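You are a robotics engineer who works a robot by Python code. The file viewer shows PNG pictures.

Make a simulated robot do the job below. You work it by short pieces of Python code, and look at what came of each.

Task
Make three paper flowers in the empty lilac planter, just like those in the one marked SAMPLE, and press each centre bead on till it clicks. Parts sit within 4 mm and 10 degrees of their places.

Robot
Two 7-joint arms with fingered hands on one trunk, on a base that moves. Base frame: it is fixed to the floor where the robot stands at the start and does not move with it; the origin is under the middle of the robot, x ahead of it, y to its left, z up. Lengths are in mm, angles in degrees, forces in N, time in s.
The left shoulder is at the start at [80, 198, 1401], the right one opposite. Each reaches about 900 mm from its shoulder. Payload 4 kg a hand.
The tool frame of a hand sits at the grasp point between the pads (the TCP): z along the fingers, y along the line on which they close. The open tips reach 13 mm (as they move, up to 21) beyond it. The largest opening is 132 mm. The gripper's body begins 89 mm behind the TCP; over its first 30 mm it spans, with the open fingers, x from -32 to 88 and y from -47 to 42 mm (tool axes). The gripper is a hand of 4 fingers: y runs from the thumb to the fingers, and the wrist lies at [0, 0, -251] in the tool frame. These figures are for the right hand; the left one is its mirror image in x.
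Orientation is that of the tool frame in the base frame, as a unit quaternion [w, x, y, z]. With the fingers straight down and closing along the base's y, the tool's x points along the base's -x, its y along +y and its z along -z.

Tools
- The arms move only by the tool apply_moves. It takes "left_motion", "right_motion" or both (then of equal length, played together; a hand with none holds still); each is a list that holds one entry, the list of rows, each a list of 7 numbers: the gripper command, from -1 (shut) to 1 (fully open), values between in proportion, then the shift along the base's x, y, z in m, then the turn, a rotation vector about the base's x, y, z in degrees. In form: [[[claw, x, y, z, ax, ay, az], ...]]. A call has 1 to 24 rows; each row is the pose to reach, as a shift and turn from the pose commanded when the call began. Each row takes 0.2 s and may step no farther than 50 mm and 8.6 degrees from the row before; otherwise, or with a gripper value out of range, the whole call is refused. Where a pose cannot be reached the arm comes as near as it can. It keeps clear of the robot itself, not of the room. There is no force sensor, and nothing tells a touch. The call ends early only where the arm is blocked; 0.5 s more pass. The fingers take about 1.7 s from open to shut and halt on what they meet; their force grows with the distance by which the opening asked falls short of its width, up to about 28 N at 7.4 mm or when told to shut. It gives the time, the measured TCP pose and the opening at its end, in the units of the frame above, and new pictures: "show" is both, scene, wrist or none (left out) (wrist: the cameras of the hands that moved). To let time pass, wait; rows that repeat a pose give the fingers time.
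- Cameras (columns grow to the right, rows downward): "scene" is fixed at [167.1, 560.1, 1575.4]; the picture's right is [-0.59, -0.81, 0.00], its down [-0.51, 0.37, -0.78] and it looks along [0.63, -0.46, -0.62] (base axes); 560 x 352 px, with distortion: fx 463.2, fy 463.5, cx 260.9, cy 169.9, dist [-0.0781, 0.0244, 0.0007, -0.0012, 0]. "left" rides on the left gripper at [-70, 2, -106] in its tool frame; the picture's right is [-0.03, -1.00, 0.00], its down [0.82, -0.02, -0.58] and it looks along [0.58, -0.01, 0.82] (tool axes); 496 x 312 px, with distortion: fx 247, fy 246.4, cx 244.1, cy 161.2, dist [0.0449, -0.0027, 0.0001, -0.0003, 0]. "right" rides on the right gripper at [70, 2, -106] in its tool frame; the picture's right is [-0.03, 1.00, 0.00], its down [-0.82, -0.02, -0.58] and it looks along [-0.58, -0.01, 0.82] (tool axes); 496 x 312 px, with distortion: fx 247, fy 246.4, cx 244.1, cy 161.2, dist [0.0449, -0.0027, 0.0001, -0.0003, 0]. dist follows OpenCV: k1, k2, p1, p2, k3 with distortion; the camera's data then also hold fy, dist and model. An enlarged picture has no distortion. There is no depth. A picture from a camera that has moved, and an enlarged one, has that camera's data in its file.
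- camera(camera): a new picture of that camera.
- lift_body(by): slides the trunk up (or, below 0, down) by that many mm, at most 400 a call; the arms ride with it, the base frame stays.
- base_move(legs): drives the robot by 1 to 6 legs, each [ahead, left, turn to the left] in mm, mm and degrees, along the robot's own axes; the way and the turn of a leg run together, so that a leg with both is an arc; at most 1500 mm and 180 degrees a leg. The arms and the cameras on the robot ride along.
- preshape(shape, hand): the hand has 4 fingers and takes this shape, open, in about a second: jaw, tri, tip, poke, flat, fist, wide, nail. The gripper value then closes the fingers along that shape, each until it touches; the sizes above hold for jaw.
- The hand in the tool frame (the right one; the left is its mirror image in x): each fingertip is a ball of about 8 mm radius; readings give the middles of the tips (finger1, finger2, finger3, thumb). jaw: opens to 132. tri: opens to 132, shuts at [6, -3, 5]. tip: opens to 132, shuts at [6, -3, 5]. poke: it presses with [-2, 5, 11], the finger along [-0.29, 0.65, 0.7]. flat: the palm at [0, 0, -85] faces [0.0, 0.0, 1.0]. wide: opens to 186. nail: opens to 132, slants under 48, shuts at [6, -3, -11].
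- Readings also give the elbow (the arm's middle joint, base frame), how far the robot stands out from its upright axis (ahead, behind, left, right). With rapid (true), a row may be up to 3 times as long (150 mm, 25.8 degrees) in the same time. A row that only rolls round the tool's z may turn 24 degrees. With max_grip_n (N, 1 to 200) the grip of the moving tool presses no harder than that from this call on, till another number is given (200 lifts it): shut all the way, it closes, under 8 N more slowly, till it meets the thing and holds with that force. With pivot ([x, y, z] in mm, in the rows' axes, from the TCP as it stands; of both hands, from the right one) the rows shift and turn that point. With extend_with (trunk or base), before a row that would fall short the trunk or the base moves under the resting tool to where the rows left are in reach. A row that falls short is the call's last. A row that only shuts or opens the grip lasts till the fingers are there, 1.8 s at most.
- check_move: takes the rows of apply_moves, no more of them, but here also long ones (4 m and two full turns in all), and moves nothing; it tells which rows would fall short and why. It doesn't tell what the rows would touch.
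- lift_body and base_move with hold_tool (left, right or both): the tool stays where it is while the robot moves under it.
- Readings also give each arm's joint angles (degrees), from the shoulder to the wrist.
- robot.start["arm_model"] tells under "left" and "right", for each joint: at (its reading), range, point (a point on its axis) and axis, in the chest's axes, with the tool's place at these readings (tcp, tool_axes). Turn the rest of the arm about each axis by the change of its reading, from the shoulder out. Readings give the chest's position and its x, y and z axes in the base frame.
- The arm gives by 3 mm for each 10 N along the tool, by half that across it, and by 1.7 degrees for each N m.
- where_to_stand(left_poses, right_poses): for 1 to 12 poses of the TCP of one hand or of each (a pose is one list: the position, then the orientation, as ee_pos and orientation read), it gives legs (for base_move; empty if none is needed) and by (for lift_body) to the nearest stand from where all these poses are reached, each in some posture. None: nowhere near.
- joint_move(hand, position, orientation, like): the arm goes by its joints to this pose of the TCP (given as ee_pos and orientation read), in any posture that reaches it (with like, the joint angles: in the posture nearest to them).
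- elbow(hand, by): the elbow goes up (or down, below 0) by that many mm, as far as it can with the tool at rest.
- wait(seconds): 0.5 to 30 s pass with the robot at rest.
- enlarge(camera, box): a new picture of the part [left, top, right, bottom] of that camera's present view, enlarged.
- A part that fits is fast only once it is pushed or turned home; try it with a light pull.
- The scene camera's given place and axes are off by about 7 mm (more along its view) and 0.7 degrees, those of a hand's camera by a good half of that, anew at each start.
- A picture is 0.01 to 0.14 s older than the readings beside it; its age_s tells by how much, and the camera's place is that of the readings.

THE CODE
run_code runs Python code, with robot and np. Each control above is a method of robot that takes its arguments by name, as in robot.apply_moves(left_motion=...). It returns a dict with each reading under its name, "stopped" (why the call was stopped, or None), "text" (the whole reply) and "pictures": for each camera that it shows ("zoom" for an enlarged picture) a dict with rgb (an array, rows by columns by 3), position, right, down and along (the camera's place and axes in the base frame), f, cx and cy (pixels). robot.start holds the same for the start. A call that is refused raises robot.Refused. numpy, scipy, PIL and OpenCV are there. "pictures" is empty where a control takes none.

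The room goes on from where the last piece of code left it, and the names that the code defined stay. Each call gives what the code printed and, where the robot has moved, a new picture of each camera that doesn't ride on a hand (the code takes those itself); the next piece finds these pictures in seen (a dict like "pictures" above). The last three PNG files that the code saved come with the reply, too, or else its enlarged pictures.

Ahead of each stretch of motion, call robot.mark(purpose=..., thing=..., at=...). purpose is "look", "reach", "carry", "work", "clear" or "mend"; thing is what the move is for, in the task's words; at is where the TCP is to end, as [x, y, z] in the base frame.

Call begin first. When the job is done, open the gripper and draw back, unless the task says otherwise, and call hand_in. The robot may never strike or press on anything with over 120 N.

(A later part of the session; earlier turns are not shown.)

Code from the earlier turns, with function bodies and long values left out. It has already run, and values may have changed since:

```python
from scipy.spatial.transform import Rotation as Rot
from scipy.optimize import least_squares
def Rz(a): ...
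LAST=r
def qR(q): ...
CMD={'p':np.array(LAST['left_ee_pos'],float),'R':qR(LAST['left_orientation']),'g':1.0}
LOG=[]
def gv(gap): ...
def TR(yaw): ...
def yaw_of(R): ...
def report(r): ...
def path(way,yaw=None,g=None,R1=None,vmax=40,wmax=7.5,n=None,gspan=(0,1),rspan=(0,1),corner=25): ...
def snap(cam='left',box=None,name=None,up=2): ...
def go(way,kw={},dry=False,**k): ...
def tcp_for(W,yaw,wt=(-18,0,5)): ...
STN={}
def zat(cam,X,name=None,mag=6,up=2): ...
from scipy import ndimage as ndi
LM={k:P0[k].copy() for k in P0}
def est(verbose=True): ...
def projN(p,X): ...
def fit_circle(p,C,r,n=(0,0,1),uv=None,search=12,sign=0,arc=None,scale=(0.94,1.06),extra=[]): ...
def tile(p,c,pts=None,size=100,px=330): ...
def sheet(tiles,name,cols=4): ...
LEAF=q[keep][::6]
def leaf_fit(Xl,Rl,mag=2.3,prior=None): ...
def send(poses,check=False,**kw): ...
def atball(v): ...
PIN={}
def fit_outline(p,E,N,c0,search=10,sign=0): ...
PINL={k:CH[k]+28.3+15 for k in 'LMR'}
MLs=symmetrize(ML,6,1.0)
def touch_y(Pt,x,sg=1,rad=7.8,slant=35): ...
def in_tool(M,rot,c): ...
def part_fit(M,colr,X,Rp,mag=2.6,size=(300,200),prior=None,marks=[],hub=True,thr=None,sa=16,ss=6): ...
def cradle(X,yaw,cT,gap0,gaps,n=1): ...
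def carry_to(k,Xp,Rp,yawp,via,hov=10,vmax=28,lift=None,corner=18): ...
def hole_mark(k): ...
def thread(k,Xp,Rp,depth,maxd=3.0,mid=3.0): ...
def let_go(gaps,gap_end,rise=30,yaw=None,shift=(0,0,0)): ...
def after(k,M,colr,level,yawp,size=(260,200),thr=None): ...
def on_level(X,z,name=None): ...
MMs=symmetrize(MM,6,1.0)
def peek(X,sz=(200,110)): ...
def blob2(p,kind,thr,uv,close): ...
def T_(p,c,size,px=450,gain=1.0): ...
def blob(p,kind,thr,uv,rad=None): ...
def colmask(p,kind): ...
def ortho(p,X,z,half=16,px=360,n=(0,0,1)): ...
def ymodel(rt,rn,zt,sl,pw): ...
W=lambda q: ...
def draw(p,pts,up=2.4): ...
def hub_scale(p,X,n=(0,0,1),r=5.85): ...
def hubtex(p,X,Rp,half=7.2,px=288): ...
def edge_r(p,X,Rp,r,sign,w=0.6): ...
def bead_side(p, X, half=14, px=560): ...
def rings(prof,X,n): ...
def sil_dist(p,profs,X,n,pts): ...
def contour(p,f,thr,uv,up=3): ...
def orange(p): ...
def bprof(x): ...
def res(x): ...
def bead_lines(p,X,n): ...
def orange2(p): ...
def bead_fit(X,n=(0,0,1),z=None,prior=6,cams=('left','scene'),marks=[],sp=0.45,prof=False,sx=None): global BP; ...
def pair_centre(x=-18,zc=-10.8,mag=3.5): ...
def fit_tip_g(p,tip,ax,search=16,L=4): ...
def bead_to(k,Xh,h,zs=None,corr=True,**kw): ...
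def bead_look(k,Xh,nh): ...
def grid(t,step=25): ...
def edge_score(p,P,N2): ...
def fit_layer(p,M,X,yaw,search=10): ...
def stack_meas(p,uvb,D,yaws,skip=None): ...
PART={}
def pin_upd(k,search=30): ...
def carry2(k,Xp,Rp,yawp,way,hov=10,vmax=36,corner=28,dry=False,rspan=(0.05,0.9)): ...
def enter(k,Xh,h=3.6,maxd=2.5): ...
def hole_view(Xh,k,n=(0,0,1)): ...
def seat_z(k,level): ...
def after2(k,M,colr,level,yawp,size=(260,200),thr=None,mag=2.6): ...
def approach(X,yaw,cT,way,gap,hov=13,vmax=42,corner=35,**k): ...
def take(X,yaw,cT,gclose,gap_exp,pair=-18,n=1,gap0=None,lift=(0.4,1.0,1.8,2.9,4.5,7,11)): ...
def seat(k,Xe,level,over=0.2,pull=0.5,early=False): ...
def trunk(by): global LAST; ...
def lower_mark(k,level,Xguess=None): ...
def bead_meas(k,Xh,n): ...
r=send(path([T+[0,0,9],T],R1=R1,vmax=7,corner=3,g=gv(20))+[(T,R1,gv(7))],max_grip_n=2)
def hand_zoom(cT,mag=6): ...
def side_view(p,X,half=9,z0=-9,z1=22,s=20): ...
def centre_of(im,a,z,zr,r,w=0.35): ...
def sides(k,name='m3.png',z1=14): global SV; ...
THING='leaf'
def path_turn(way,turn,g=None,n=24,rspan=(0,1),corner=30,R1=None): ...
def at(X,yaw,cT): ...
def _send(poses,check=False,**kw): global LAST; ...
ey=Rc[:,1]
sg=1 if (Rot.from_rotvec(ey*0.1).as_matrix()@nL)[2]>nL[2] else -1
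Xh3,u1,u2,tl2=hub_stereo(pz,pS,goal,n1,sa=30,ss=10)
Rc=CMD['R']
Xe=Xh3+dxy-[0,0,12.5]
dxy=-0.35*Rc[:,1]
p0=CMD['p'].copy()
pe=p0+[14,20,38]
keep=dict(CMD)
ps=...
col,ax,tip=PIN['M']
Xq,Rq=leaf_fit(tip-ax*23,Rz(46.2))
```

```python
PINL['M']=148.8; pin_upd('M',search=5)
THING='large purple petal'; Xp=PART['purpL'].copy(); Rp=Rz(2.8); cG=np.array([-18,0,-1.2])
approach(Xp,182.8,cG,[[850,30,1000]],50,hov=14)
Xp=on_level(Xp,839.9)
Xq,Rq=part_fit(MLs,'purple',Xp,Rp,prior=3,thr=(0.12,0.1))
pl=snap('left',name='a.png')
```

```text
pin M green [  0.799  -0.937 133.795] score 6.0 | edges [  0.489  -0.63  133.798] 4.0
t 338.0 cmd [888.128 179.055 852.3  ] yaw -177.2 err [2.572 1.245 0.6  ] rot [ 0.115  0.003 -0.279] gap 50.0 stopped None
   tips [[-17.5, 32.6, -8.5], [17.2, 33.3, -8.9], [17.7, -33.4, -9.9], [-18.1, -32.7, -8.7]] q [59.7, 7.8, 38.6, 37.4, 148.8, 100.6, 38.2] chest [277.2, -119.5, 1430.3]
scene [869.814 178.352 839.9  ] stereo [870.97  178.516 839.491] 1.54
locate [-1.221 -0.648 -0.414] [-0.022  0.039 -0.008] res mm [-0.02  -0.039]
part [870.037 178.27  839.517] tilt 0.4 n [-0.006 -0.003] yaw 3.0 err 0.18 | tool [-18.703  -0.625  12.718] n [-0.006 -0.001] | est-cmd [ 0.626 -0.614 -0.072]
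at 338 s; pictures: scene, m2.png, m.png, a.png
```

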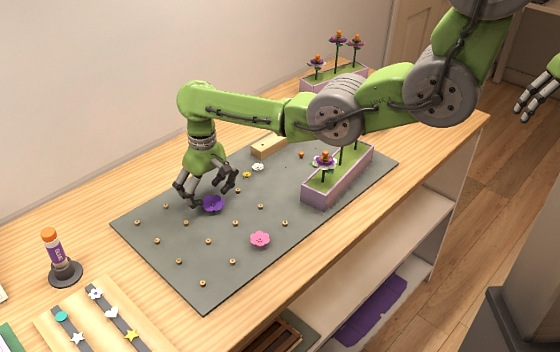

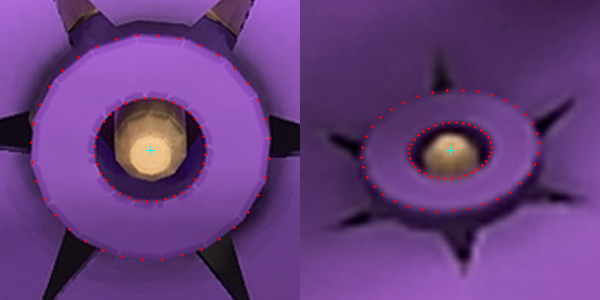

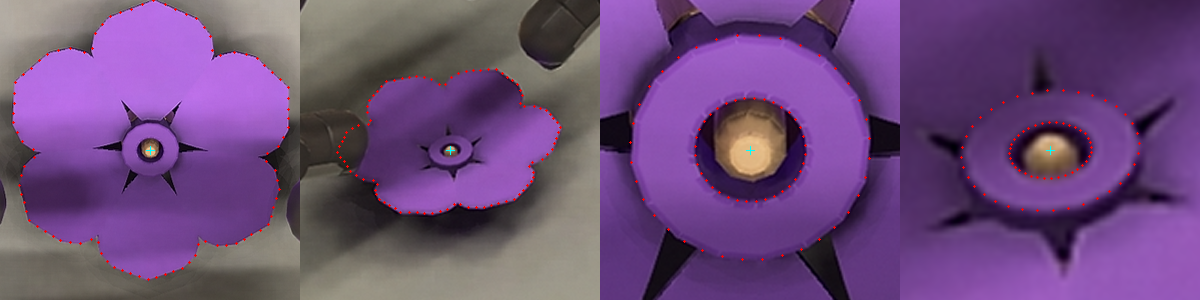

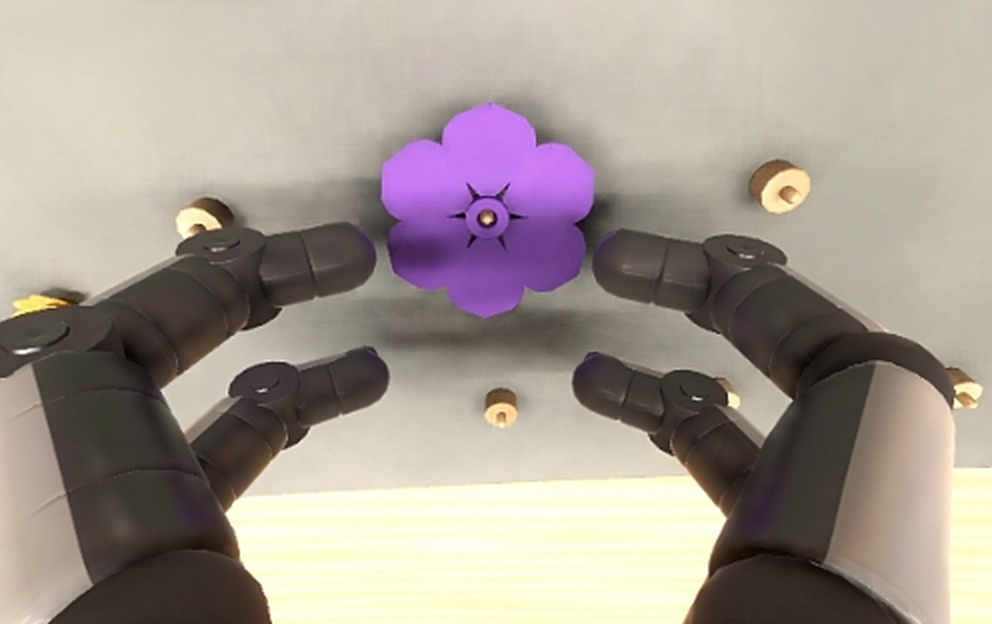

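```python
print(LAST['left_elbow'])
Xp=0.5*(Xp+Xq); take(Xp,183.0,[-18,0.2,-1.2],gv(26),28.4)
t,R=est(False); Xq,Rq=part_fit(MLs,'purple',t+R@np.array([-18,0.3,-0.6]),Rq,prior=6,thr=(0.12,0.1),sa=24,ss=9); print(LAST['left_elbow'])
```

```text
[614.6, 58.4, 1174.2]
t 340.0 cmd [887.333 180.03  838.509] yaw -176.8 err [ 1.167 -0.53   0.091] rot [-0.018  0.019 -0.126] gap 41.5 stopped None
   tips [[-18.2, 29.5, -9.6], [18.6, 28.5, -9.3], [17.6, -28.4, -10.8], [-18.2, -29.7, -10.8]] q [59.9, 8.7, 37.7, 34.5, 150.7, 97.0, 39.9] chest [277.4, -119.4, 1430.3]
half width 29.6 expected 28.4
t 341.7 cmd [887.333 180.03  849.509] yaw -176.8 err [ 1.067 -0.93  -0.609] rot [ 0.099 -0.092 -0.24 ] gap 34.7 stopped None
   tips [[-18.4, 28.8, -10.0], [18.4, 22.1, -10.1], [18.4, -22.8, -12.0], [-18.2, -27.1, -10.7]] q [59.9, 7.6, 39.7, 35.5, 149.7, 99.3, 38.9] chest [277.0, -119.7, 1430.3]
part [869.84  176.636 849.732] tilt 1.2 n [-0.004 -0.021] yaw 3.3 err 0.09 | tool [-17.981   1.411  -0.858] n [-0.004  0.022] | est-cmd [ 0.382 -0.98  -0.619]
[613.4, 62.5, 1176.1]
at 342 s; pictures: scene, m.png
```

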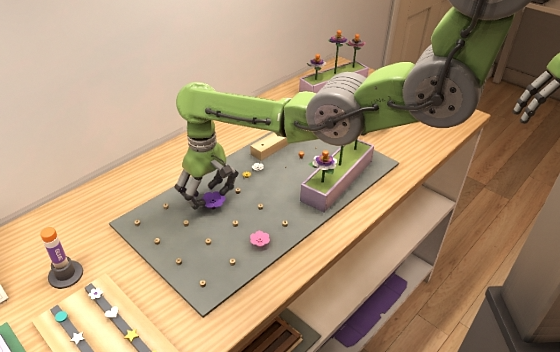

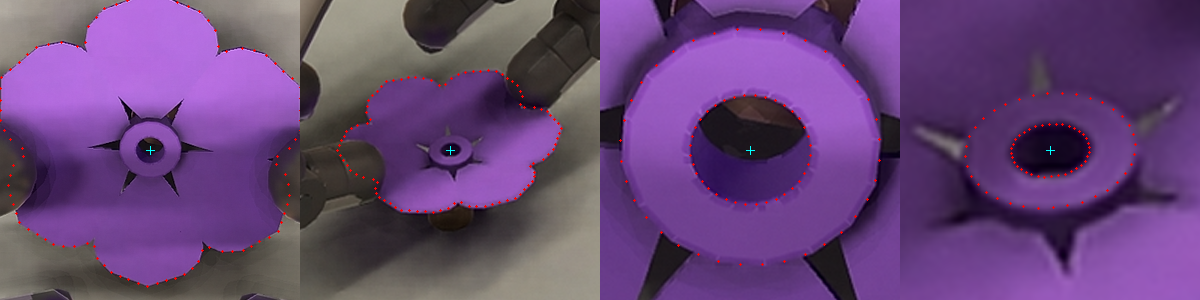

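```python
way=[(865,90,-70),(835,-20,5),(806,-90,8)]
carry2('M',Xq,Rq,11.2,way,hov=10,dry=True)
Xh,Rh=carry2('M',Xq,Rq,11.2,way,hov=10,vmax=36)
Xh,Rh=part_fit(MLs,'purple',Xh,Rh,prior=6,thr=(0.12,0.1),sa=24,ss=9); pl=snap('left',name='a.png'); print(Xh-PIN['M'][2],LAST['left_elbow'])
```

```text
T [ 786.257 -118.635 1020.341] yaw -168.9
15 every row is in reach
T [ 786.257 -118.635 1020.341] yaw -168.9
t 345.9 cmd [ 786.257 -118.635 1020.341] yaw -168.9 err [ 0.843 -0.565 -1.341] rot [ 0.103  0.133 -0.017] gap 34.3 stopped None
   tips [[-17.6, 28.0, -11.4], [18.4, 22.1, -10.1], [18.4, -22.8, -12.0], [-18.2, -27.1, -10.7]] q [18.4, -32.9, 75.4, 69.6, 122.7, 146.0, 60.9] chest [278.1, -120.4, 1429.6]
part [ 770.276 -125.598 1020.127] tilt 0.7 n [-0.012  0.002] yaw 10.7 err 0.17 | tool [-17.566   1.973  -0.256] n [-0.016  0.015] | est-cmd [ 0.87  -1.632 -0.605]
[ 1.389 -2.122  8.826] [504.1, -21.8, 1191.0]
at 346 s; pictures: scene, m.png, a.png
```

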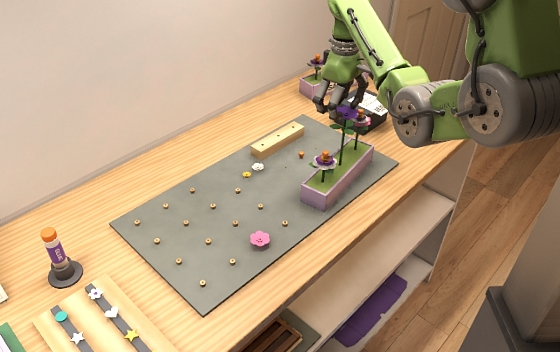

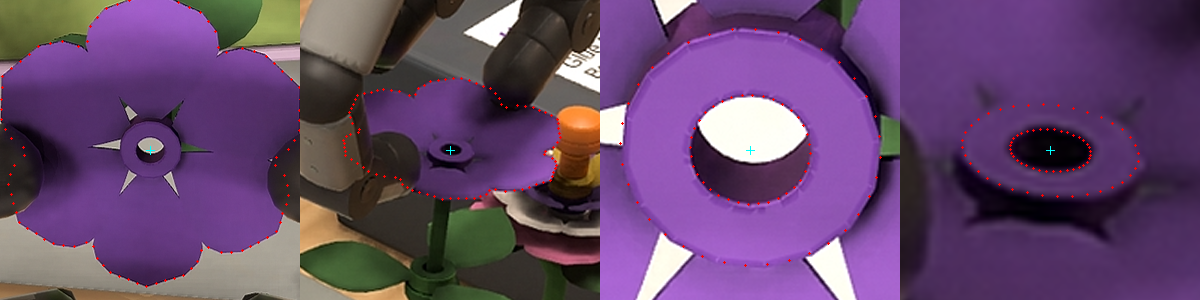

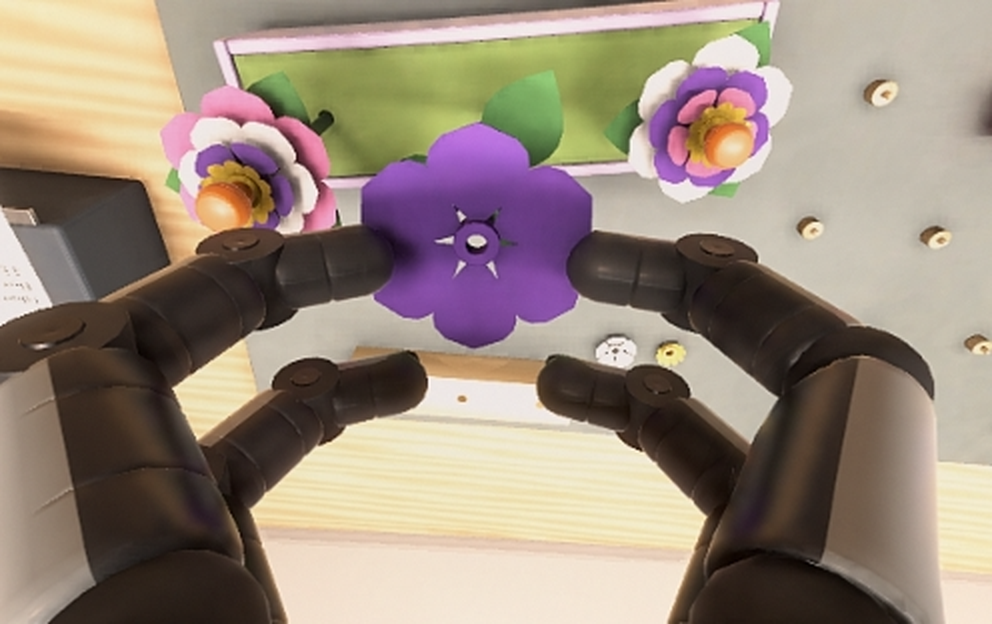

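```python
STN.pop(('left',len(LOG)-1),None)
Xlf=np.array([768.661,-122.485,987.66]); Rlf=Rz(46.18)
pa=zat('left',Xlf+Rlf@Rz(120)@np.array([25,0,-1]),mag=5); pS=zat('scene',Xlf)
a=np.degrees(np.arctan2(LEAF[:,1],LEAF[:,0]))%360; sel=(np.abs(a-120)<58)&(np.hypot(LEAF[:,0],LEAF[:,1])>20); o=np.argsort(a[sel]); B=LEAF[sel][o]@Rlf.T+Xlf
def fit_pts(p,B,search=20):
    uv=projN(p,B); c0=uv.mean(0); E=uv-c0; T_=np.gradient(ndi.gaussian_filter1d(E,1,axis=0,mode='nearest'),axis=0); N=np.c_[T_[:,1],-T_[:,0]]; N/=np.linalg.norm(N,axis=1)[:,None]
    c,sc=fit_outline(p,E,N,c0,search); return c-c0,sc,E+c
dA,scA,EA=fit_pts(pa,B); dS,scS,ES=fit_pts(pS,B,5); print(dA,scA,dS,scS)
Bm=B.mean(0); mk1=(pa,Bm,projN(pa,Bm)[0]+dA)
ph=zat('left',LM['holeR']); uvh,s,sc,E=fit_circle(ph,LM['holeR'],3.55,sign=1,arc=(200,400),search=14); print(uvh-projN(ph,LM['holeR'])[0],sc)
sheet([tile(pa,EA.mean(0),np.repeat(EA,2,0),260,400),tile(pS,ES.mean(0),np.repeat(ES,2,0),120,400),tile(ph,uvh,E,120,400)],'m2.png')
Xh2,Rh=part_fit(MLs,'purple',Xh,Rh,prior=6,thr=(0.12,0.1),sa=24,ss=9,marks=[mk1]); print(Xh2-PIN['M'][2])
```

```text
[-1.633 -3.533] 3.977231952681804 [0.2 0.1] 5.43334161763046
[ 0.1 -0.7] 5.118434595361455
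part [ 769.946 -125.01  1020.658] tilt 0.5 n [-0.009  0.   ] yaw 10.8 err 0.22 | tool [-17.613   1.983  -0.374] n [-0.014  0.018] | est-cmd [ 0.584 -1.028 -0.193]
[ 1.059 -1.533  9.356]
at 346 s; pictures: m2.png, m.png
```

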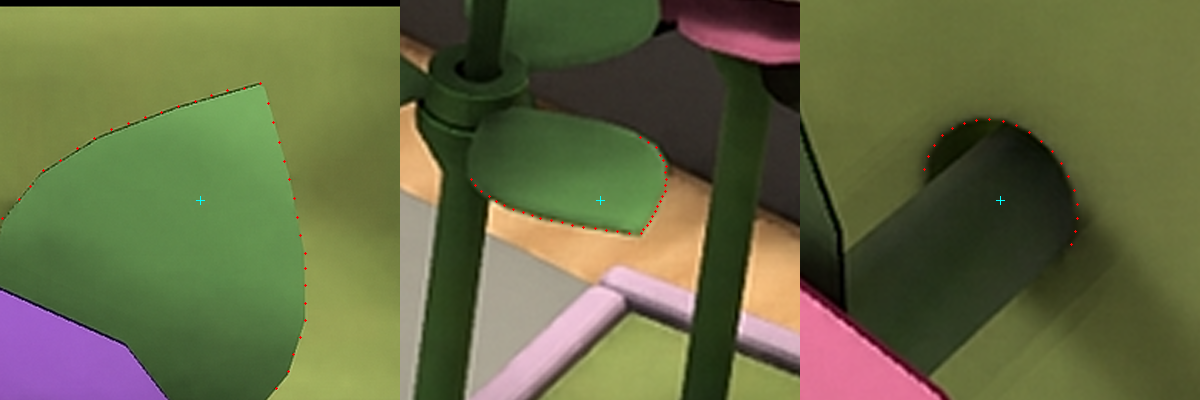

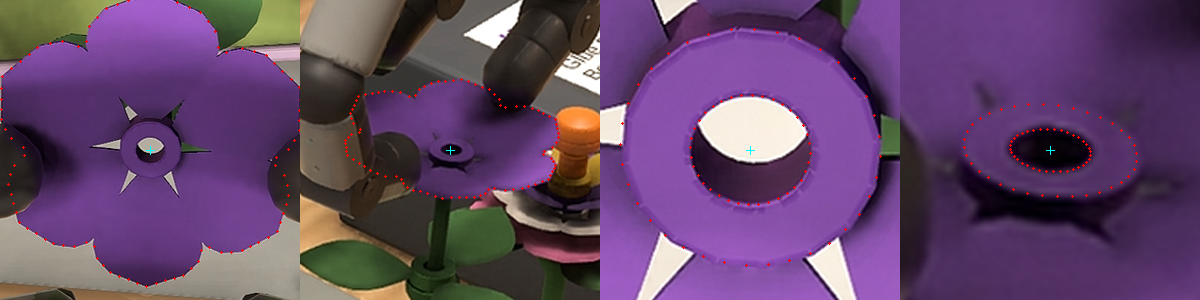

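```python
tip=LM['holeM']+[0.35,-0.45,133.8]; PIN['M']=(tip-[0,0,29.7],np.array([0,0,1.]),tip)
Xe=enter('M',Xh2,3.6); hole_view(Xe,'M')
```

```text
t 346.5 cmd [ 785.06  -116.922 1014.587] yaw -168.9 err [ 1.34  -0.578 -0.187] rot [-0.011  0.124  0.097] gap 34.3 stopped None
   tips [[-17.6, 28.0, -11.4], [18.4, 22.1, -10.1], [18.4, -22.8, -12.0], [-18.2, -27.1, -10.7]] q [18.8, -33.0, 74.2, 70.4, 123.5, 145.0, 61.3] chest [278.1, -120.3, 1429.6]
est-cmd [ 1.233 -0.37  -0.012] [ 0.04   0.058 -0.028]
at 347 s; pictures: scene, m3.png
```

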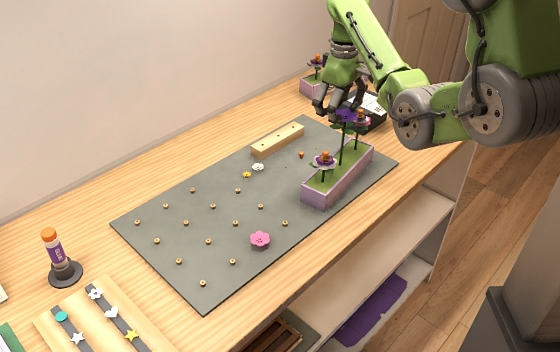

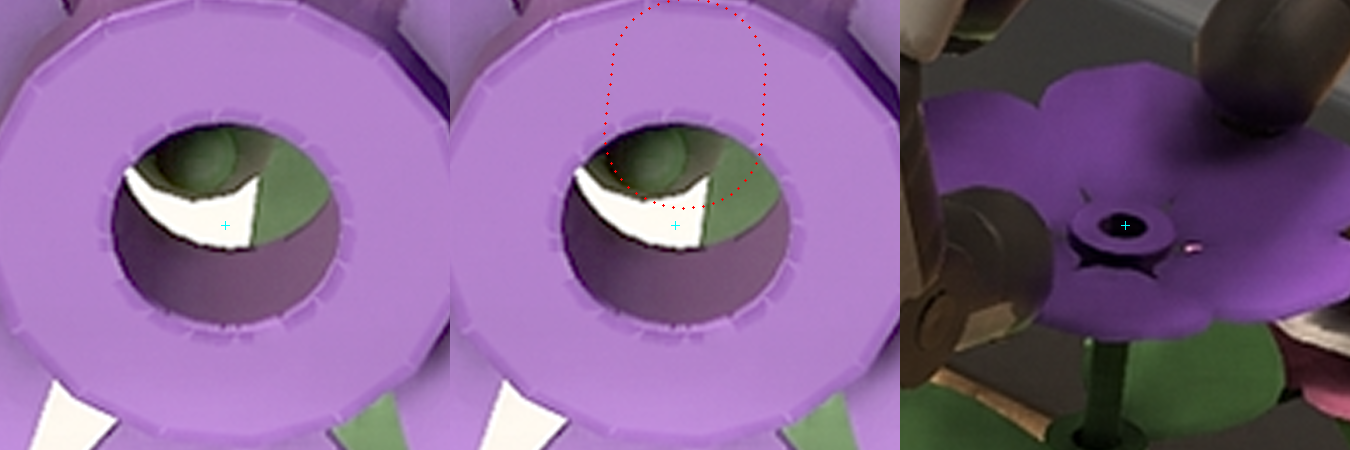

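```python
Rc=CMD['R']; dd=(0.8*Rc[:,1]-0.25*Rc[:,0])*[1,1,0]
Xs=seat('M',np.r_[LM['holeM'][:2]-dd[:2],Xe[2]],2,over=0.1,early=True)
let_go([45,51],48,rise=34)
X_,R_=after2('M',MLs,'purple',2,11.2,size=(300,220),thr=(0.12,0.1))
```

```text
t 348.3 cmd [ 784.969 -117.755  991.287] yaw -168.9 err [1.131 0.355 0.113] rot [ 0.103  0.133 -0.017] gap 34.3 stopped None
   tips [[-17.6, 28.0, -11.4], [18.4, 22.1, -10.1], [18.4, -22.8, -12.0], [-18.2, -27.1, -10.7]] q [18.6, -31.1, 68.6, 72.1, 126.8, 140.5, 64.8] chest [278.2, -120.4, 1429.6]
t 350.7 cmd [ 784.969 -117.755 1025.287] yaw -168.9 err [0.431 2.655 1.413] rot [ 0.115  0.019 -0.016] gap 50.1 stopped None
   tips [[-17.5, 31.9, -9.0], [18.6, 31.9, -8.7], [17.8, -31.8, -8.4], [-17.9, -32.0, -8.7]] q [18.8, -33.6, 76.5, 70.0, 121.4, 147.6, 59.3] chest [278.1, -120.4, 1429.6]
pin M green [  0.566  -3.489 133.758] score 6.8 | edges [  0.733  -3.762 133.751] 6.6
hand pin [-1.167  7.133] 7.2
part [ 769.099 -126.91   991.57 ] tilt 1.4 n [ 0.002 -0.024] yaw 10.9 err 0.18 | tool [-17.566   6.053  35.308] n [-0.007  0.045] | est-cmd [0.195 0.927 1.384]
seat dz -0.1 off axis [ 0.064 -0.799 -0.021]
at 351 s; pictures: scene, m2.png, m.png
```

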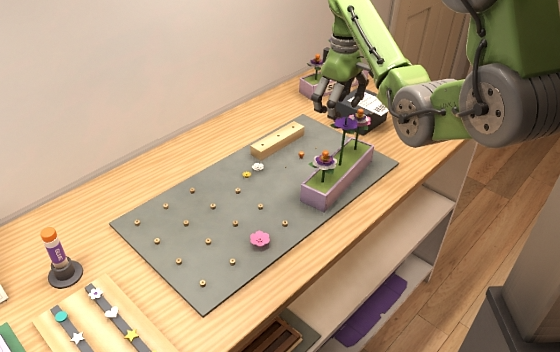

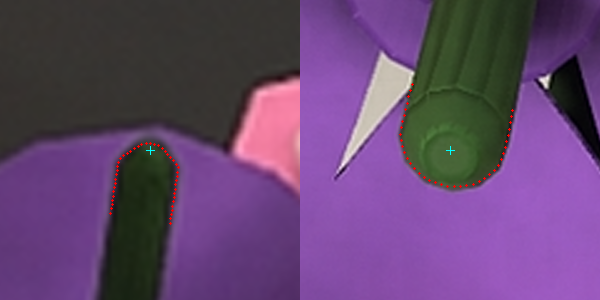

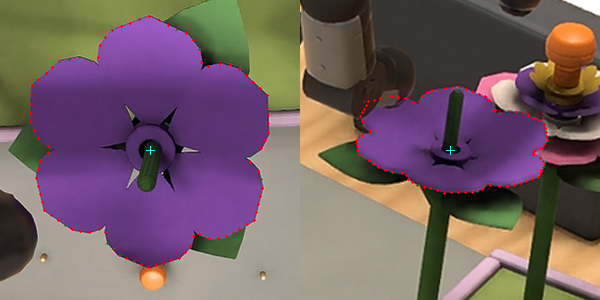

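```python
THING='medium pink petal'; Xp=PART['pinkM'].copy(); Rp=Rz(27.9); cM=np.array([-18,0,-1.4])
approach(Xp,147.9,cM,[[775,-30,1022],[745,90,945]],41,vmax=38)
Xp=on_level(Xp,839.9)
Xq,Rq=part_fit(MMs,'pink',Xp,Rp,prior=3,mag=3.2); print(LAST['left_elbow'])
pl=snap('left',name='a.png')
```

```text
t 352.7 cmd [730.965 147.139 851.1  ] yaw 147.9 err [  40.135 -154.039  155.4  ] rot [-1.145  0.209 29.006] gap 44.5 stopped stopped in row 7 (right hand): the arm was blocked; the commanded pose is now the measured one
   tips [[-17.6, 29.9, -10.7], [17.9, 31.8, -10.7], [17.1, -30.1, -11.0], [-17.8, -30.2, -10.9]] q [37.2, -42.8, 78.4, 74.5, 125.6, 142.2, 30.8] chest [277.8, -119.5, 1429.1]
time_s: 352.7
left_ee_pos: [771.1, -6.9, 1006.5]
left_orientation: [0.01, 1.0, -0.027, 0.001]
left_finger_gap: 44.5
left_shape: nail
left_fingertips: [[-17.6, 29.9, -10.7], [17.9, 31.8, -10.7], [17.1, -30.1, -11.0], [-17.8, -30.2, -10.9]]
left_joint angles: [37.2, -42.8, 78.4, 74.5, 125.6, 142.2, 30.8]
left_elbow: [470.6, -5.7, 1188.6]
right_ee_pos: [466.6, -458.4, 1051.2]
right_orientation: [0.0, 0.312, 0.95, 0.001]
right_finger_gap: 132.2
right_shape: jaw
right_fingertips: [[17.8, 73.7, 4.9], [-18.4, 73.6, 5.0], [-18.1, -73.9, 5.1], [17.7, -73.9, 4.9]]
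right_joint angles: [-7.6, -51.4, 82.7, 85.5, 110.3, 159.1, 27.9]
right_elbow: [211.4, -319.0, 1197.9]
left joints allow a turn about the tool's z of: [0.0, -160.0]
trunk travel left (down, up): [-837.0, 3.0]
robot x, y, heading: [274.1, -117.9, -36.4]
stands out: [414.0, 275.0, 463.0, 275.0]
chest position: [277.8, -119.5, 1429.1]
chest axes: [[0.8063, -0.5916, -0.0013], [0.5916, 0.8063, -0.0002], [0.0012, -0.0006, 1.0]]
stopped in row 7 (right hand): the arm was blocked; the commanded pose is now the measured one
Traceback (most recent call last):
  File "code215", line 2, in <module>
    approach(Xp,147.9,cM,[[775,-30,1022],[745,90,945]],41,vmax=38)
    ~~~~~~~~^^^^^^^^^^^^^^^^^^^^^^^^^^^^^^^^^^^^^^^^^^^^^^^^^^^^^^
  File "code158", line 3, in approach
    go(way+[T+[0,0,45],T+[0,0,hov]],yaw=yaw,g=gv(gap),vmax=vmax,corner=corner,**k)
    ~~^^^^^^^^^^^^^^^^^^^^^^^^^^^^^^^^^^^^^^^^^^^^^^^^^^^^^^^^^^^^^^^^^^^^^^^^^^^^
  File "code20", line 8, in go
    r=send(ps[:24],**kw); ps=ps[24:]
  File "code63", line 12, in send
    if not check and (r['stopped'] or 'out of reach' in r['text']): raise RuntimeError(r['text'])
                                                                    ^^^^^^^^^^^^^^^^^^^^^^^^^^^^^
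RuntimeError: time_s: 352.7
left_ee_pos: [771.1, -6.9, 1006.5]
left_orientation: [0.01, 1.0, -0.027, 0.001]
left_finger_gap: 44.5
left_shape: nail
left_fingertips: [[-17.6, 29.9, -10.7], [17.9, 31.8, -10.7], [17.1, -30.1, -11.0], [-17.8, -30.2, -10.9]]
left_joint angles: [37.2, -42.8, 78.4, 74.5, 125.6, 142.2, 30.8]
left_elbow: [470.6, -5.7, 1188.6]
right_ee_pos: [466.6, -458.4, 1051.2]
right_orientation: [0.0, 0.312, 0.95, 0.001]
right_finger_gap: 132.2
right_shape: jaw
right_fingertips: [[17.8, 73.7, 4.9], [-18.4, 73.6, 5.0], [-18.1, -73.9, 5.1], [17.7, -73.9, 4.9]]
right_joint angles: [-7.6, -51.4, 82.7, 85.5, 110.3, 159.1, 27.9]
right_elbow: [211.4, -319.0, 1197.9]
left joints allow a turn about the tool's z of: [0.0, -160.0]
trunk travel left (down, up): [-837.0, 3.0]
robot x, y, heading: [274.1, -117.9, -36.4]
stands out: [414.0, 275.0, 463.0, 275.0]
chest position: [277.8, -119.5, 1429.1]
chest axes: [[0.8063, -0.5916, -0.0013], [0.5916, 0.8063, -0.0002], [0.0012, -0.0006, 1.0]]
stopped in row 7 (right hand): the arm was blocked; the commanded pose is now the measured one
at 353 s; pictures: scene
```

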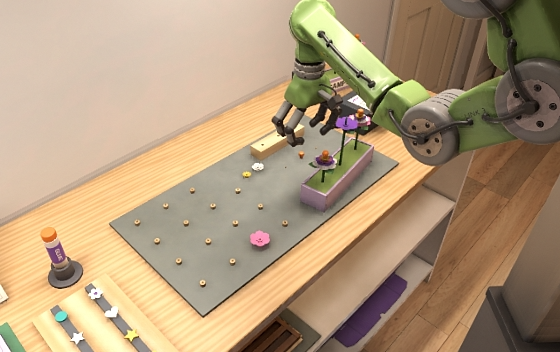

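```python
CMD['p']=np.array(LAST['left_ee_pos']); CMD['R']=qR(LAST['left_orientation']); CMD['g']=gv(41); print(yaw_of(CMD['R']))
z1=snap('scene',[280,85,400,185],'b.png',2); pl=snap('left',name='a.png'); z2=snap('scene',[380,0,560,200],'m.png',1)
for L in LOG[-14:]: print(L['r']['time_s'],L['r']['left_joint angles'],L['r']['left_elbow'],L['r']['chest position'][2],L['r']['right_ee_pos'])
```

```text
176.90822854089265
322.6 [69.9, 31.1, 5.9, 46.6, 149.2, 100.4, 63.2] [636.7, 112.6, 1168.4] 1424.4 [466.8, -457.6, 1051.0]
327.2 [25.3, -22.8, 63.5, 75.0, 109.3, 164.9, 73.0] [527.1, -21.4, 1166.4] 1425.7 [466.5, -457.4, 1050.8]
328.4 [32.9, -21.6, 76.0, 50.7, 122.9, 165.0, 70.2] [554.3, -13.6, 1201.0] 1425.7 [466.8, -457.3, 1050.8]
329.9 [32.8, -20.6, 72.2, 52.2, 127.2, 160.2, 74.4] [552.5, -12.7, 1192.7] 1427.5 [466.7, -457.3, 1050.8]
331.5 [32.9, -19.0, 66.4, 54.2, 132.7, 153.7, 79.3] [550.4, -14.0, 1183.0] 1430.2 [466.5, -457.2, 1050.9]
334.7 [30.0, -26.5, 75.9, 59.5, 125.1, 150.9, 81.8] [531.1, -16.7, 1196.7] 1430.2 [466.3, -457.3, 1050.9]
338.0 [59.7, 7.8, 38.6, 37.4, 148.8, 100.6, 38.2] [614.6, 58.4, 1174.2] 1430.3 [467.8, -458.0, 1050.3]
340.0 [59.9, 8.7, 37.7, 34.5, 150.7, 97.0, 39.9] [615.9, 62.6, 1176.0] 1430.3 [467.9, -457.9, 1050.3]
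341.7 [59.9, 7.6, 39.7, 35.5, 149.7, 99.3, 38.9] [613.4, 62.5, 1176.1] 1430.3 [467.5, -458.1, 1050.2]
345.9 [18.4, -32.9, 75.4, 69.6, 122.7, 146.0, 60.9] [504.1, -21.8, 1191.0] 1429.6 [466.3, -458.3, 1051.1]
346.5 [18.8, -33.0, 74.2, 70.4, 123.5, 145.0, 61.3] [499.2, -21.3, 1186.4] 1429.6 [466.3, -458.2, 1051.2]
348.3 [18.6, -31.1, 68.6, 72.1, 126.8, 140.5, 64.8] [501.5, -19.8, 1174.9] 1429.6 [466.4, -458.3, 1051.1]
350.7 [18.8, -33.6, 76.5, 70.0, 121.4, 147.6, 59.3] [504.6, -21.1, 1190.8] 1429.6 [466.3, -458.3, 1051.2]
352.7 [37.2, -42.8, 78.4, 74.5, 125.6, 142.2, 30.8] [470.6, -5.7, 1188.6] 1429.1 [466.6, -458.4, 1051.2]
at 353 s; pictures: b.png, a.png, m.png
```

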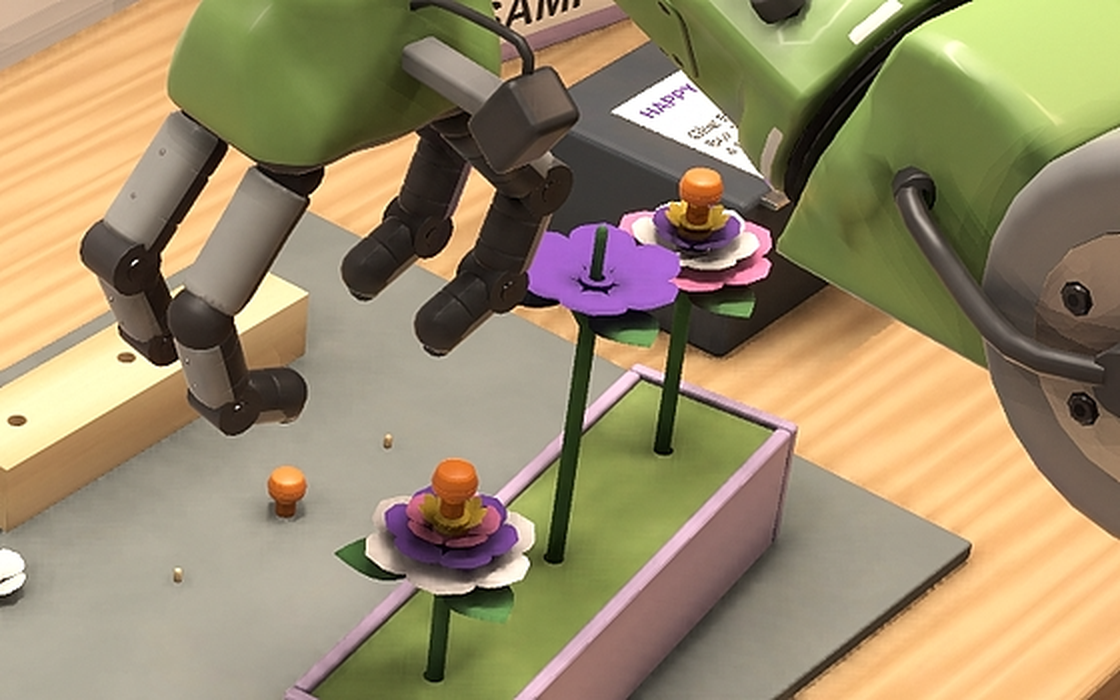

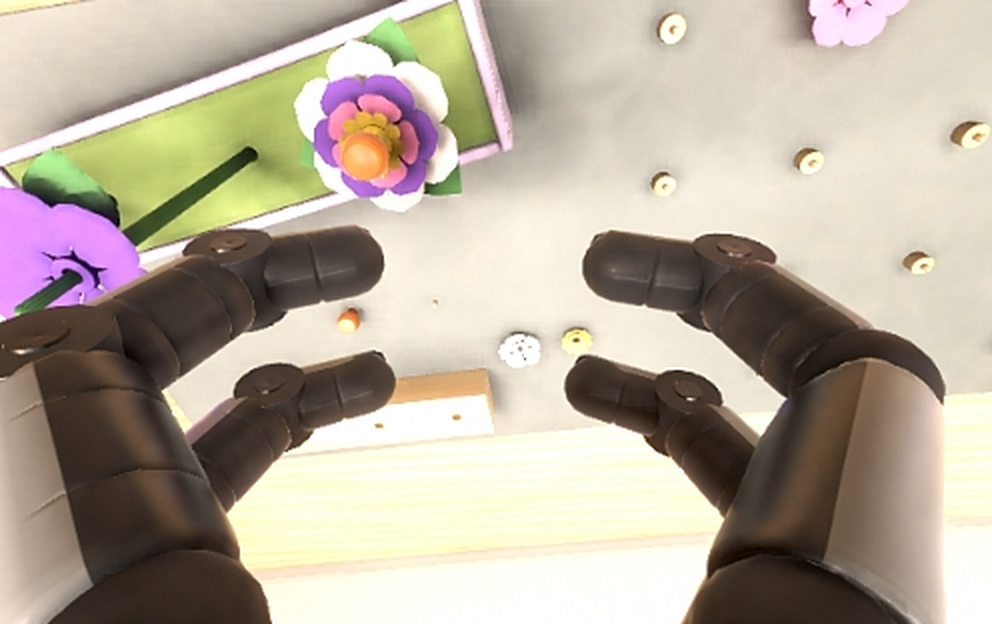

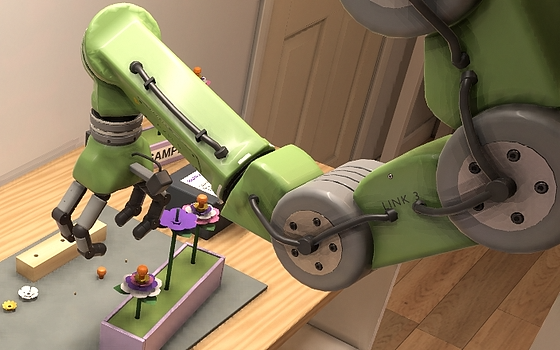

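```python
def logr(r):
    global LAST
    LAST=r; LOG.append({'cmd':(CMD['p'].copy(),CMD['R'].copy(),CMD['g']),'r':{k:v for k,v in r.items() if k!='pictures'}}); report(r); print(r['left_elbow'],r["left joints allow a turn about the tool's z of"])
T=tcp_for(Xp,147.9,cM); robot.mark(purpose='mend',thing=THING,at=[float(a) for a in CMD['p']])
r=robot.elbow(hand='left',by=-45); logr(r); print(r['text'][-300:])
```

```text
t 353.5 cmd [ 771.1   -6.9 1006.5] yaw 176.9 err [-0.4  0.  -0.1] rot [ 0.118  0.111 -0.001] gap 44.5 stopped None
   tips [[-17.6, 29.9, -10.7], [17.9, 31.8, -10.7], [17.1, -30.1, -11.0], [-17.8, -30.2, -10.9]] q [37.1, -42.9, 78.4, 74.5, 125.6, 142.2, 30.9] chest [277.4, -119.1, 1429.2]
Traceback (most recent call last):
  File "code217", line 5, in <module>
    r=robot.elbow(hand='left',by=-45); logr(r); print(r['text'][-300:])
                                       ~~~~^^^
  File "code217", line 3, in logr
    LAST=r; LOG.append({'cmd':(CMD['p'].copy(),CMD['R'].copy(),CMD['g']),'r':{k:v for k,v in r.items() if k!='pictures'}}); report(r); print(r['left_elbow'],r["left joints allow a turn about the tool's z of"])
                                                                                                                                                             ~^^^^^^^^^^^^^^^^^^^^^^^^^^^^^^^^^^^^^^^^^^^^^^^^^^
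KeyError: "left joints allow a turn about the tool's z of"
at 354 s; pictures: scene
```

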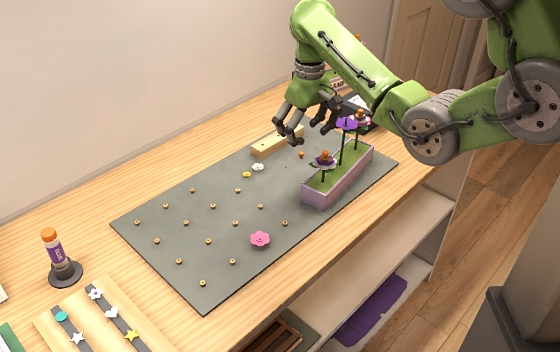

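```python
print(r['text'])
AM=robot.start['arm_model']['left']
def fk(q,rd=None):
    rd=rd or LAST; C=np.array(rd['chest position']); A=np.array(rd['chest axes']).T
    Rm=np.eye(3); tm=np.zeros(3); pts=[]
    for a0,pt,axv,qi in zip(AM['at'],AM['point'],AM['axis'],q):
        pt=np.array(pt); pts.append(Rm@pt+tm); Rj=Rot.from_rotvec(np.array(axv)*np.radians(qi-a0)).as_matrix(); tm=Rm@(pt-Rj@pt)+tm; Rm=Rm@Rj
    tcp=Rm@np.array(AM['tcp'])+tm; Rt=Rm@np.array(AM['tool_axes']).T
    return np.array(pts),A@tcp+C,A@Rt
pts,tcp,Rt=fk(LAST['left_joint angles']); print(pts.round(),tcp,yaw_of(Rt))
for q in ([27.0,-25.0,41.5,100.1,114.0,155.8,-22.5],[25.6,-31.3,54.1,92.9,111.1,157.9,-36.0],[87.6,-5.8,30.1,70.2,141.6,116.1,-57.4],[58.3,-10.7,30.3,75.5,140.7,116.8,-53.3],[18.8,-33.6,76.5,70.0,121.4,147.6,59.3],[32.7,-29.6,49.2,95.8,114.0,155.1,-52.5]): print(fk(q)[0][2].round(),q)
worst=sorted(LOG,key=lambda L:fk(L['r']['left_joint angles'])[0][2][1])[:8]
for L in worst: print(L['r']['time_s'],fk(L['r']['left_joint angles'])[0][2].round(),L['r']['left_joint angles'],L['r']['stopped'])
```

```text
time_s: 353.5
left_ee_pos: [770.7, -6.9, 1006.4]
left_orientation: [0.009, 1.0, -0.027, 0.0]
left_finger_gap: 44.5
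left_shape: nail
left_fingertips: [[-17.6, 29.9, -10.7], [17.9, 31.8, -10.7], [17.1, -30.1, -11.0], [-17.8, -30.2, -10.9]]
left_joint angles: [37.1, -42.9, 78.4, 74.5, 125.6, 142.2, 30.9]
left_elbow: [470.6, -5.7, 1188.6]
right_ee_pos: [466.3, -458.0, 1051.3]
right_orientation: [0.0, 0.312, 0.95, 0.001]
right_finger_gap: 132.2
right_shape: jaw
right_fingertips: [[17.8, 73.7, 4.9], [-18.4, 73.6, 5.0], [-18.1, -73.9, 5.1], [17.7, -73.9, 4.9]]
right_joint angles: [-7.6, -51.4, 82.6, 85.5, 110.3, 159.1, 27.9]
right_elbow: [211.4, -319.0, 1197.9]
trunk travel left (down, up): [-837.0, 3.0]
robot x, y, heading: [274.1, -117.9, -36.4]
stands out: [413.0, 275.0, 463.0, 275.0]
chest position: [277.4, -119.1, 1429.2]
chest axes: [[0.8063, -0.5915, -0.0009], [0.5915, 0.8063, -0.0003], [0.0009, -0.0003, 1.0]]
[[  79.  198.  100.]
 [  79.  198.    0.]
 [ -12.  129. -123.]
 [  89.  205. -239.]
 [ 172.  268. -239.]
 [ 328.  385. -168.]
 [ 328.  384. -238.]] [ 769.252   -7.087 1009.58 ] 176.93061155085164
[  16.  165. -152.] [27.0, -25.0, 41.5, 100.1, 114.0, 155.8, -22.5]
[   0.  160. -143.] [25.6, -31.3, 54.1, 92.9, 111.1, 157.9, -36.0]
[  78.  181. -167.] [87.6, -5.8, 30.1, 70.2, 141.6, 116.1, -57.4]
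[  63.  171. -165.] [58.3, -10.7, 30.3, 75.5, 140.7, 116.8, -53.3]
[  -9.  168. -140.] [18.8, -33.6, 76.5, 70.0, 121.4, 147.6, 59.3]
[   9.  153. -146.] [32.7, -29.6, 49.2, 95.8, 114.0, 155.1, -52.5]
352.7 [ -12.  129. -123.] [37.2, -42.8, 78.4, 74.5, 125.6, 142.2, 30.8] stopped in row 7 (right hand): the arm was blocked; the commanded pose is now the measured one
353.5 [ -12.  129. -123.] [37.1, -42.9, 78.4, 74.5, 125.6, 142.2, 30.9] None
107.6 [  35.  135. -149.] [54.6, -27.3, 32.9, 93.9, 136.9, 123.7, -59.2] None
112.4 [  34.  135. -149.] [54.5, -27.3, 32.8, 93.9, 136.8, 123.8, -58.7] None
110.8 [  38.  140. -152.] [54.4, -25.0, 28.6, 91.3, 140.9, 116.8, -54.6] None
168.0 [   6.  151. -144.] [32.2, -31.0, 48.9, 94.9, 118.0, 149.8, -65.2] None
170.4 [   8.  153. -145.] [32.2, -30.1, 46.1, 95.7, 120.2, 147.2, -63.0] None
169.7 [   9.  153. -146.] [32.6, -29.7, 45.4, 95.9, 121.0, 146.5, -62.7] None
at 354 s; pictures: none, as the robot has not moved
```

```python
def ik(p,R,q0,j3):
    def f(x):
        q=np.r_[x[:2],j3,x[2:]]; _,t,Rt=fk(q); return np.r_[t-p-[0,0,3],Rot.from_matrix(Rt@R.T).as_rotvec()*200]
    s=least_squares(f,np.delete(np.array(q0,float),2)); q=np.r_[s.x[:2],j3,s.x[2:]]; pts=fk(q)[0]; return q,pts[2][1],pts[3][2]+LAST['chest position'][2],s.cost
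hM=LM['holeM']
for nm,p,yaw,q0 in [('here',CMD['p'],177,LAST['left_joint angles']),('out',np.array([840,50,975]),165,[45,-10,40,70,130,130,20]),('pinkM',T+[0,0,13],147.9,[65,-20,30,85,140,116,-20]),('pinkM+90',T+[0,0,90],147.9,[65,-20,30,85,140,116,-20]),('mid',np.array([835,0,1025]),152,[35,-20,50,85,120,146,0]),('M',tcp_for([hM[0],hM[1],1030],156.3,cM),156.3,[18,-25,60,80,115,150,25]),('M125',tcp_for([hM[0],hM[1],1035],125,cM),125,[18,-25,60,80,115,150,0]),('M96',tcp_for([hM[0],hM[1],1030],96,cM),96,[18,-25,60,80,115,150,-30])]:
    print(nm)
    for j3 in (20,35,50,65,78):
        q,y,ez,cst=ik(np.array(p,float),TR(yaw),q0,j3)
        if cst<1: print('  ',q.round(),'y %.0f elbow z %.0f'%(y,ez))
```

```text
here
   [ 36. -25.  50.  95.  87. 183.  -6.] y 155 elbow z 1140
   [ 36. -34.  65.  84. 115. 154.  22.] y 141 elbow z 1165
   [ 36. -42.  78.  74. 124. 142.  31.] y 131 elbow z 1190
out
   [ 45.   2.  20.  96. 106. 163.  -7.] y 201 elbow z 1119
   [ 45.  -6.  35.  86. 115. 154.   1.] y 185 elbow z 1133
   [ 45. -14.  50.  75. 122. 145.   9.] y 170 elbow z 1152
   [ 45. -21.  65.  62. 129. 135.  16.] y 156 elbow z 1177
   [ 45. -26.  78.  50. 135. 127.  21.] y 145 elbow z 1203
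pinkM
   [ 66. -15.  20.  92. 139. 120. -12.] y 158 elbow z 1103
   [ 66. -23.  35.  82. 141. 116. -10.] y 139 elbow z 1118
   [ 66. -30.  50.  70. 144. 110.  -7.] y 121 elbow z 1139
   [ 66. -37.  65.  57. 148. 104.  -4.] y 107 elbow z 1164
   [ 66. -41.  78.  44. 151.  97.  -1.] y 96 elbow z 1190
pinkM+90
   [ 66. -13.  20. 105. 122. 146. -30.] y 162 elbow z 1103
   [ 66. -21.  35.  95. 126. 140. -25.] y 142 elbow z 1118
   [ 66. -30.  50.  85. 131. 133. -20.] y 122 elbow z 1139
   [ 66. -38.  65.  73. 136. 125. -15.] y 104 elbow z 1164
   [ 66. -44.  78.  62. 141. 117. -11.] y 91 elbow z 1190
mid
   [ 37. -20.  65.  71. 113. 156.  -6.] y 163 elbow z 1179
   [ 37. -26.  78.  59. 123. 145.   4.] y 152 elbow z 1203
M
   [ 16. -25.  65.  78. 106. 164.  13.] y 178 elbow z 1171
   [ 16. -32.  78.  68. 119. 149.  26.] y 173 elbow z 1196
M125
   [ 14. -25.  65.  80. 101. 169. -22.] y 180 elbow z 1171
   [ 14. -33.  78.  69. 117. 152.  -6.] y 175 elbow z 1196
M96
   [ 13. -27.  65.  81. 104. 166. -47.] y 180 elbow z 1169
   [ 13. -35.  78.  70. 118. 150. -33.] y 176 elbow z 1194
at 354 s; pictures: none, as the robot has not moved
```

```python
robot.mark(purpose='mend',thing=THING,at=[842.,52.,965.])
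go([[815,18,1000],[842,52,965]],yaw=165,vmax=30,corner=15); print(fk(LAST['left_joint angles'])[0][2],LAST['left_elbow'])
r=robot.elbow(hand='left',by=float(1112-LAST['left_elbow'][2]))
LAST=r; LOG.append({'cmd':(CMD['p'].copy(),CMD['R'].copy(),CMD['g']),'r':{k:v for k,v in r.items() if k!='pictures'}}); report(r); print(fk(LAST['left_joint angles'])[0][2],LAST['left_elbow'])
```

```text
t 355.0 cmd [842.  52. 965.] yaw 165.0 err [-1.7 -1.4  0.1] rot [-0.197  0.257 -0.061] gap 41.3 stopped None
   tips [[-18.0, 27.6, -11.0], [18.0, 28.9, -11.5], [18.1, -29.0, -11.5], [-18.4, -27.9, -10.1]] q [45.2, -21.8, 67.5, 57.9, 132.8, 130.7, 18.6] chest [278.1, -119.9, 1427.4]
[  35.205  153.28  -155.773] [538.8, 4.1, 1181.9]
t 356.2 cmd [842.  52. 965.] yaw 165.0 err [-1.8 -1.6  0.4] rot [-0.    -0.     0.053] gap 41.3 stopped None
   tips [[-18.0, 27.6, -11.0], [18.0, 28.9, -11.5], [18.1, -29.0, -11.5], [-18.4, -27.9, -10.1]] q [45.1, -21.9, 67.5, 58.1, 132.7, 130.6, 18.8] chest [278.0, -120.0, 1427.4]
[  34.936  153.164 -155.664] [539.1, 3.7, 1179.5]
at 356 s; pictures: scene
```

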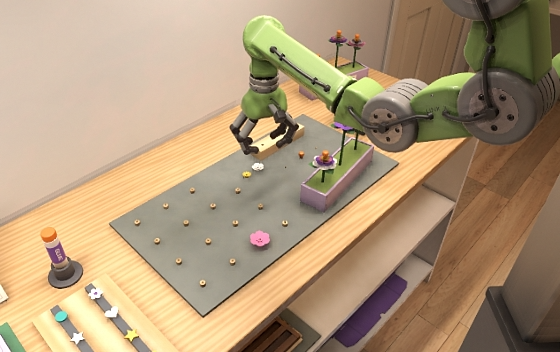

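```python
q0=np.array(LAST['left_joint angles']); Te=T+[0,0,62]
q1,y,ez,cst=ik(Te,TR(147.9),[66,-13,20,100,130,133,-20],18); print(q1.round(1),y,ez,cst)
for s in np.linspace(0,1,7):
    pts,t,Rt=fk(q0+(q1-q0)*s); print(t.round(),round(yaw_of(Rt)),'tilt %.1f'%np.degrees(np.arccos(-Rt[2,2])),'y',pts[2][1].round(),'elbow z',(pts[3][2]+1427).round())
```

```text
[ 65.8 -13.3  18.  102.3 128.7 136.4 -23. ] 162.3864152207854 1099.8169452354364 9.150962928381611e-21
[841.  51. 965.] 165 tilt 0.1 y 153.0 elbow z 1180.0
[828.  73. 950.] 162 tilt 0.1 y 154.0 elbow z 1162.0
[813.  92. 937.] 159 tilt 0.1 y 154.0 elbow z 1145.0
code221:4: RuntimeWarning: invalid value encountered in arccos
  pts,t,Rt=fk(q0+(q1-q0)*s); print(t.round(),round(yaw_of(Rt)),'tilt %.1f'%np.degrees(np.arccos(-Rt[2,2])),'y',pts[2][1].round(),'elbow z',(pts[3][2]+1427).round())
[795. 110. 925.] 156 tilt nan y 156.0 elbow z 1130.0
[775. 125. 916.] 154 tilt nan y 158.0 elbow z 1118.0
[754. 137. 908.] 151 tilt nan y 160.0 elbow z 1107.0
[731. 147. 903.] 148 tilt nan y 162.0 elbow z 1099.0
at 356 s; pictures: none, as the robot has not moved
```

```python
robot.mark(purpose='reach',thing=THING,at=[float(a) for a in T])
qq=Rot.from_matrix(TR(147.9)).as_quat()
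r=robot.joint_move(hand='left',position=[float(a) for a in Te],orientation=[float(qq[3]),float(qq[0]),float(qq[1]),float(qq[2])],like=[float(a) for a in q1])
CMD['p']=Te.copy(); CMD['R']=TR(147.9)
LAST=r; LOG.append({'cmd':(CMD['p'].copy(),CMD['R'].copy(),CMD['g']),'r':{k:v for k,v in r.items() if k!='pictures'}}); report(r); print(fk(LAST['left_joint angles'])[0][2],LAST['left_elbow'])
assert np.linalg.norm(np.array(r['left_ee_pos'])-Te)<5 and not r['stopped'] and fk(LAST['left_joint angles'])[0][2][1]>148
go([T+[0,0,13]],yaw=147.9,g=gv(41),vmax=20)
Xp=on_level(Xp,839.9)
Xq,Rq=part_fit(MMs,'pink',Xp,Rp,prior=3,mag=3.2); print(LAST['left_elbow'])
pl=snap('left',name='a.png')
```

```text
t 358.2 cmd [730.965 147.139 900.1  ] yaw 147.9 err [-0.365  0.661 -0.1  ] rot [-0.174 -0.189  0.052] gap 41.3 stopped None
   tips [[-18.0, 27.6, -11.0], [18.0, 28.9, -11.5], [18.1, -29.0, -11.5], [-18.4, -27.9, -10.1]] q [66.1, -37.6, 64.4, 68.8, 140.6, 117.6, -11.4] chest [277.5, -118.8, 1424.2]
[  37.603  103.872 -132.91 ] [459.7, -6.8, 1158.2]
Traceback (most recent call last):
  File "code222", line 6, in <module>
    assert np.linalg.norm(np.array(r['left_ee_pos'])-Te)<5 and not r['stopped'] and fk(LAST['left_joint angles'])[0][2][1]>148
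           ^^^^^^^^^^^^^^^^^^^^^^^^^^^^^^^^^^^^^^^^^^^^^^^^^^^^^^^^^^^^^^^^^^^^^^^^^^^^^^^^^^^^^^^^^^^^^^^^^^^^^^^^^^^^^^^^^^^
AssertionError
at 358 s; pictures: scene
```

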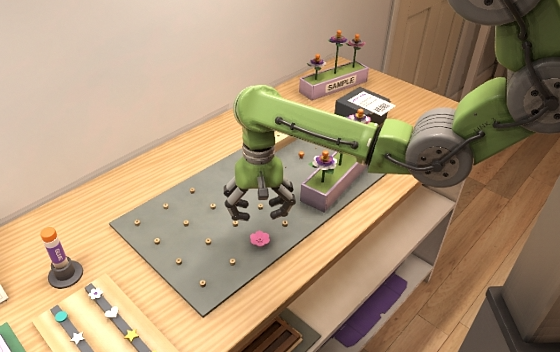

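```python
go([T+[0,0,13]],yaw=147.9,g=gv(41),vmax=18); print(fk(LAST['left_joint angles'])[0][2],LAST['left_elbow'],LAST.get("left joints allow a turn about the tool's z of"))
Xp=on_level(Xp,839.9)
Xq,Rq=part_fit(MMs,'pink',Xp,Rp,prior=3,mag=3.2)
pl=snap('left',name='a.png')
```

```text
t 359.3 cmd [730.965 147.139 851.1  ] yaw 147.9 err [-0.765 -0.739  1.4  ] rot [-0.252 -0.047  0.052] gap 41.3 stopped None
   tips [[-18.0, 27.6, -11.0], [18.0, 28.9, -11.5], [18.1, -29.0, -11.5], [-18.4, -27.9, -10.1]] q [66.0, -33.0, 56.4, 65.8, 145.4, 108.4, -6.5] chest [277.4, -118.8, 1424.2]
[  41.92   113.996 -140.693] [465.5, -0.5, 1143.5] [170.0, -180.0]
scene [715.457 156.894 839.9  ] stereo [716.266 156.086 838.647] 0.36
locate [ 0.002  0.436 -0.093] [0.016 0.001 0.006] res mm [ 0.014 -0.009]
part [715.004 157.215 840.777] tilt 1.5 n [-0.025  0.009] yaw 27.6 err 0.10 | tool [-18.049  -1.171  10.252] n [-0.024  0.008] | est-cmd [-1.299 -0.48  -0.036]
at 359 s; pictures: scene, m2.png, m.png, a.png
```

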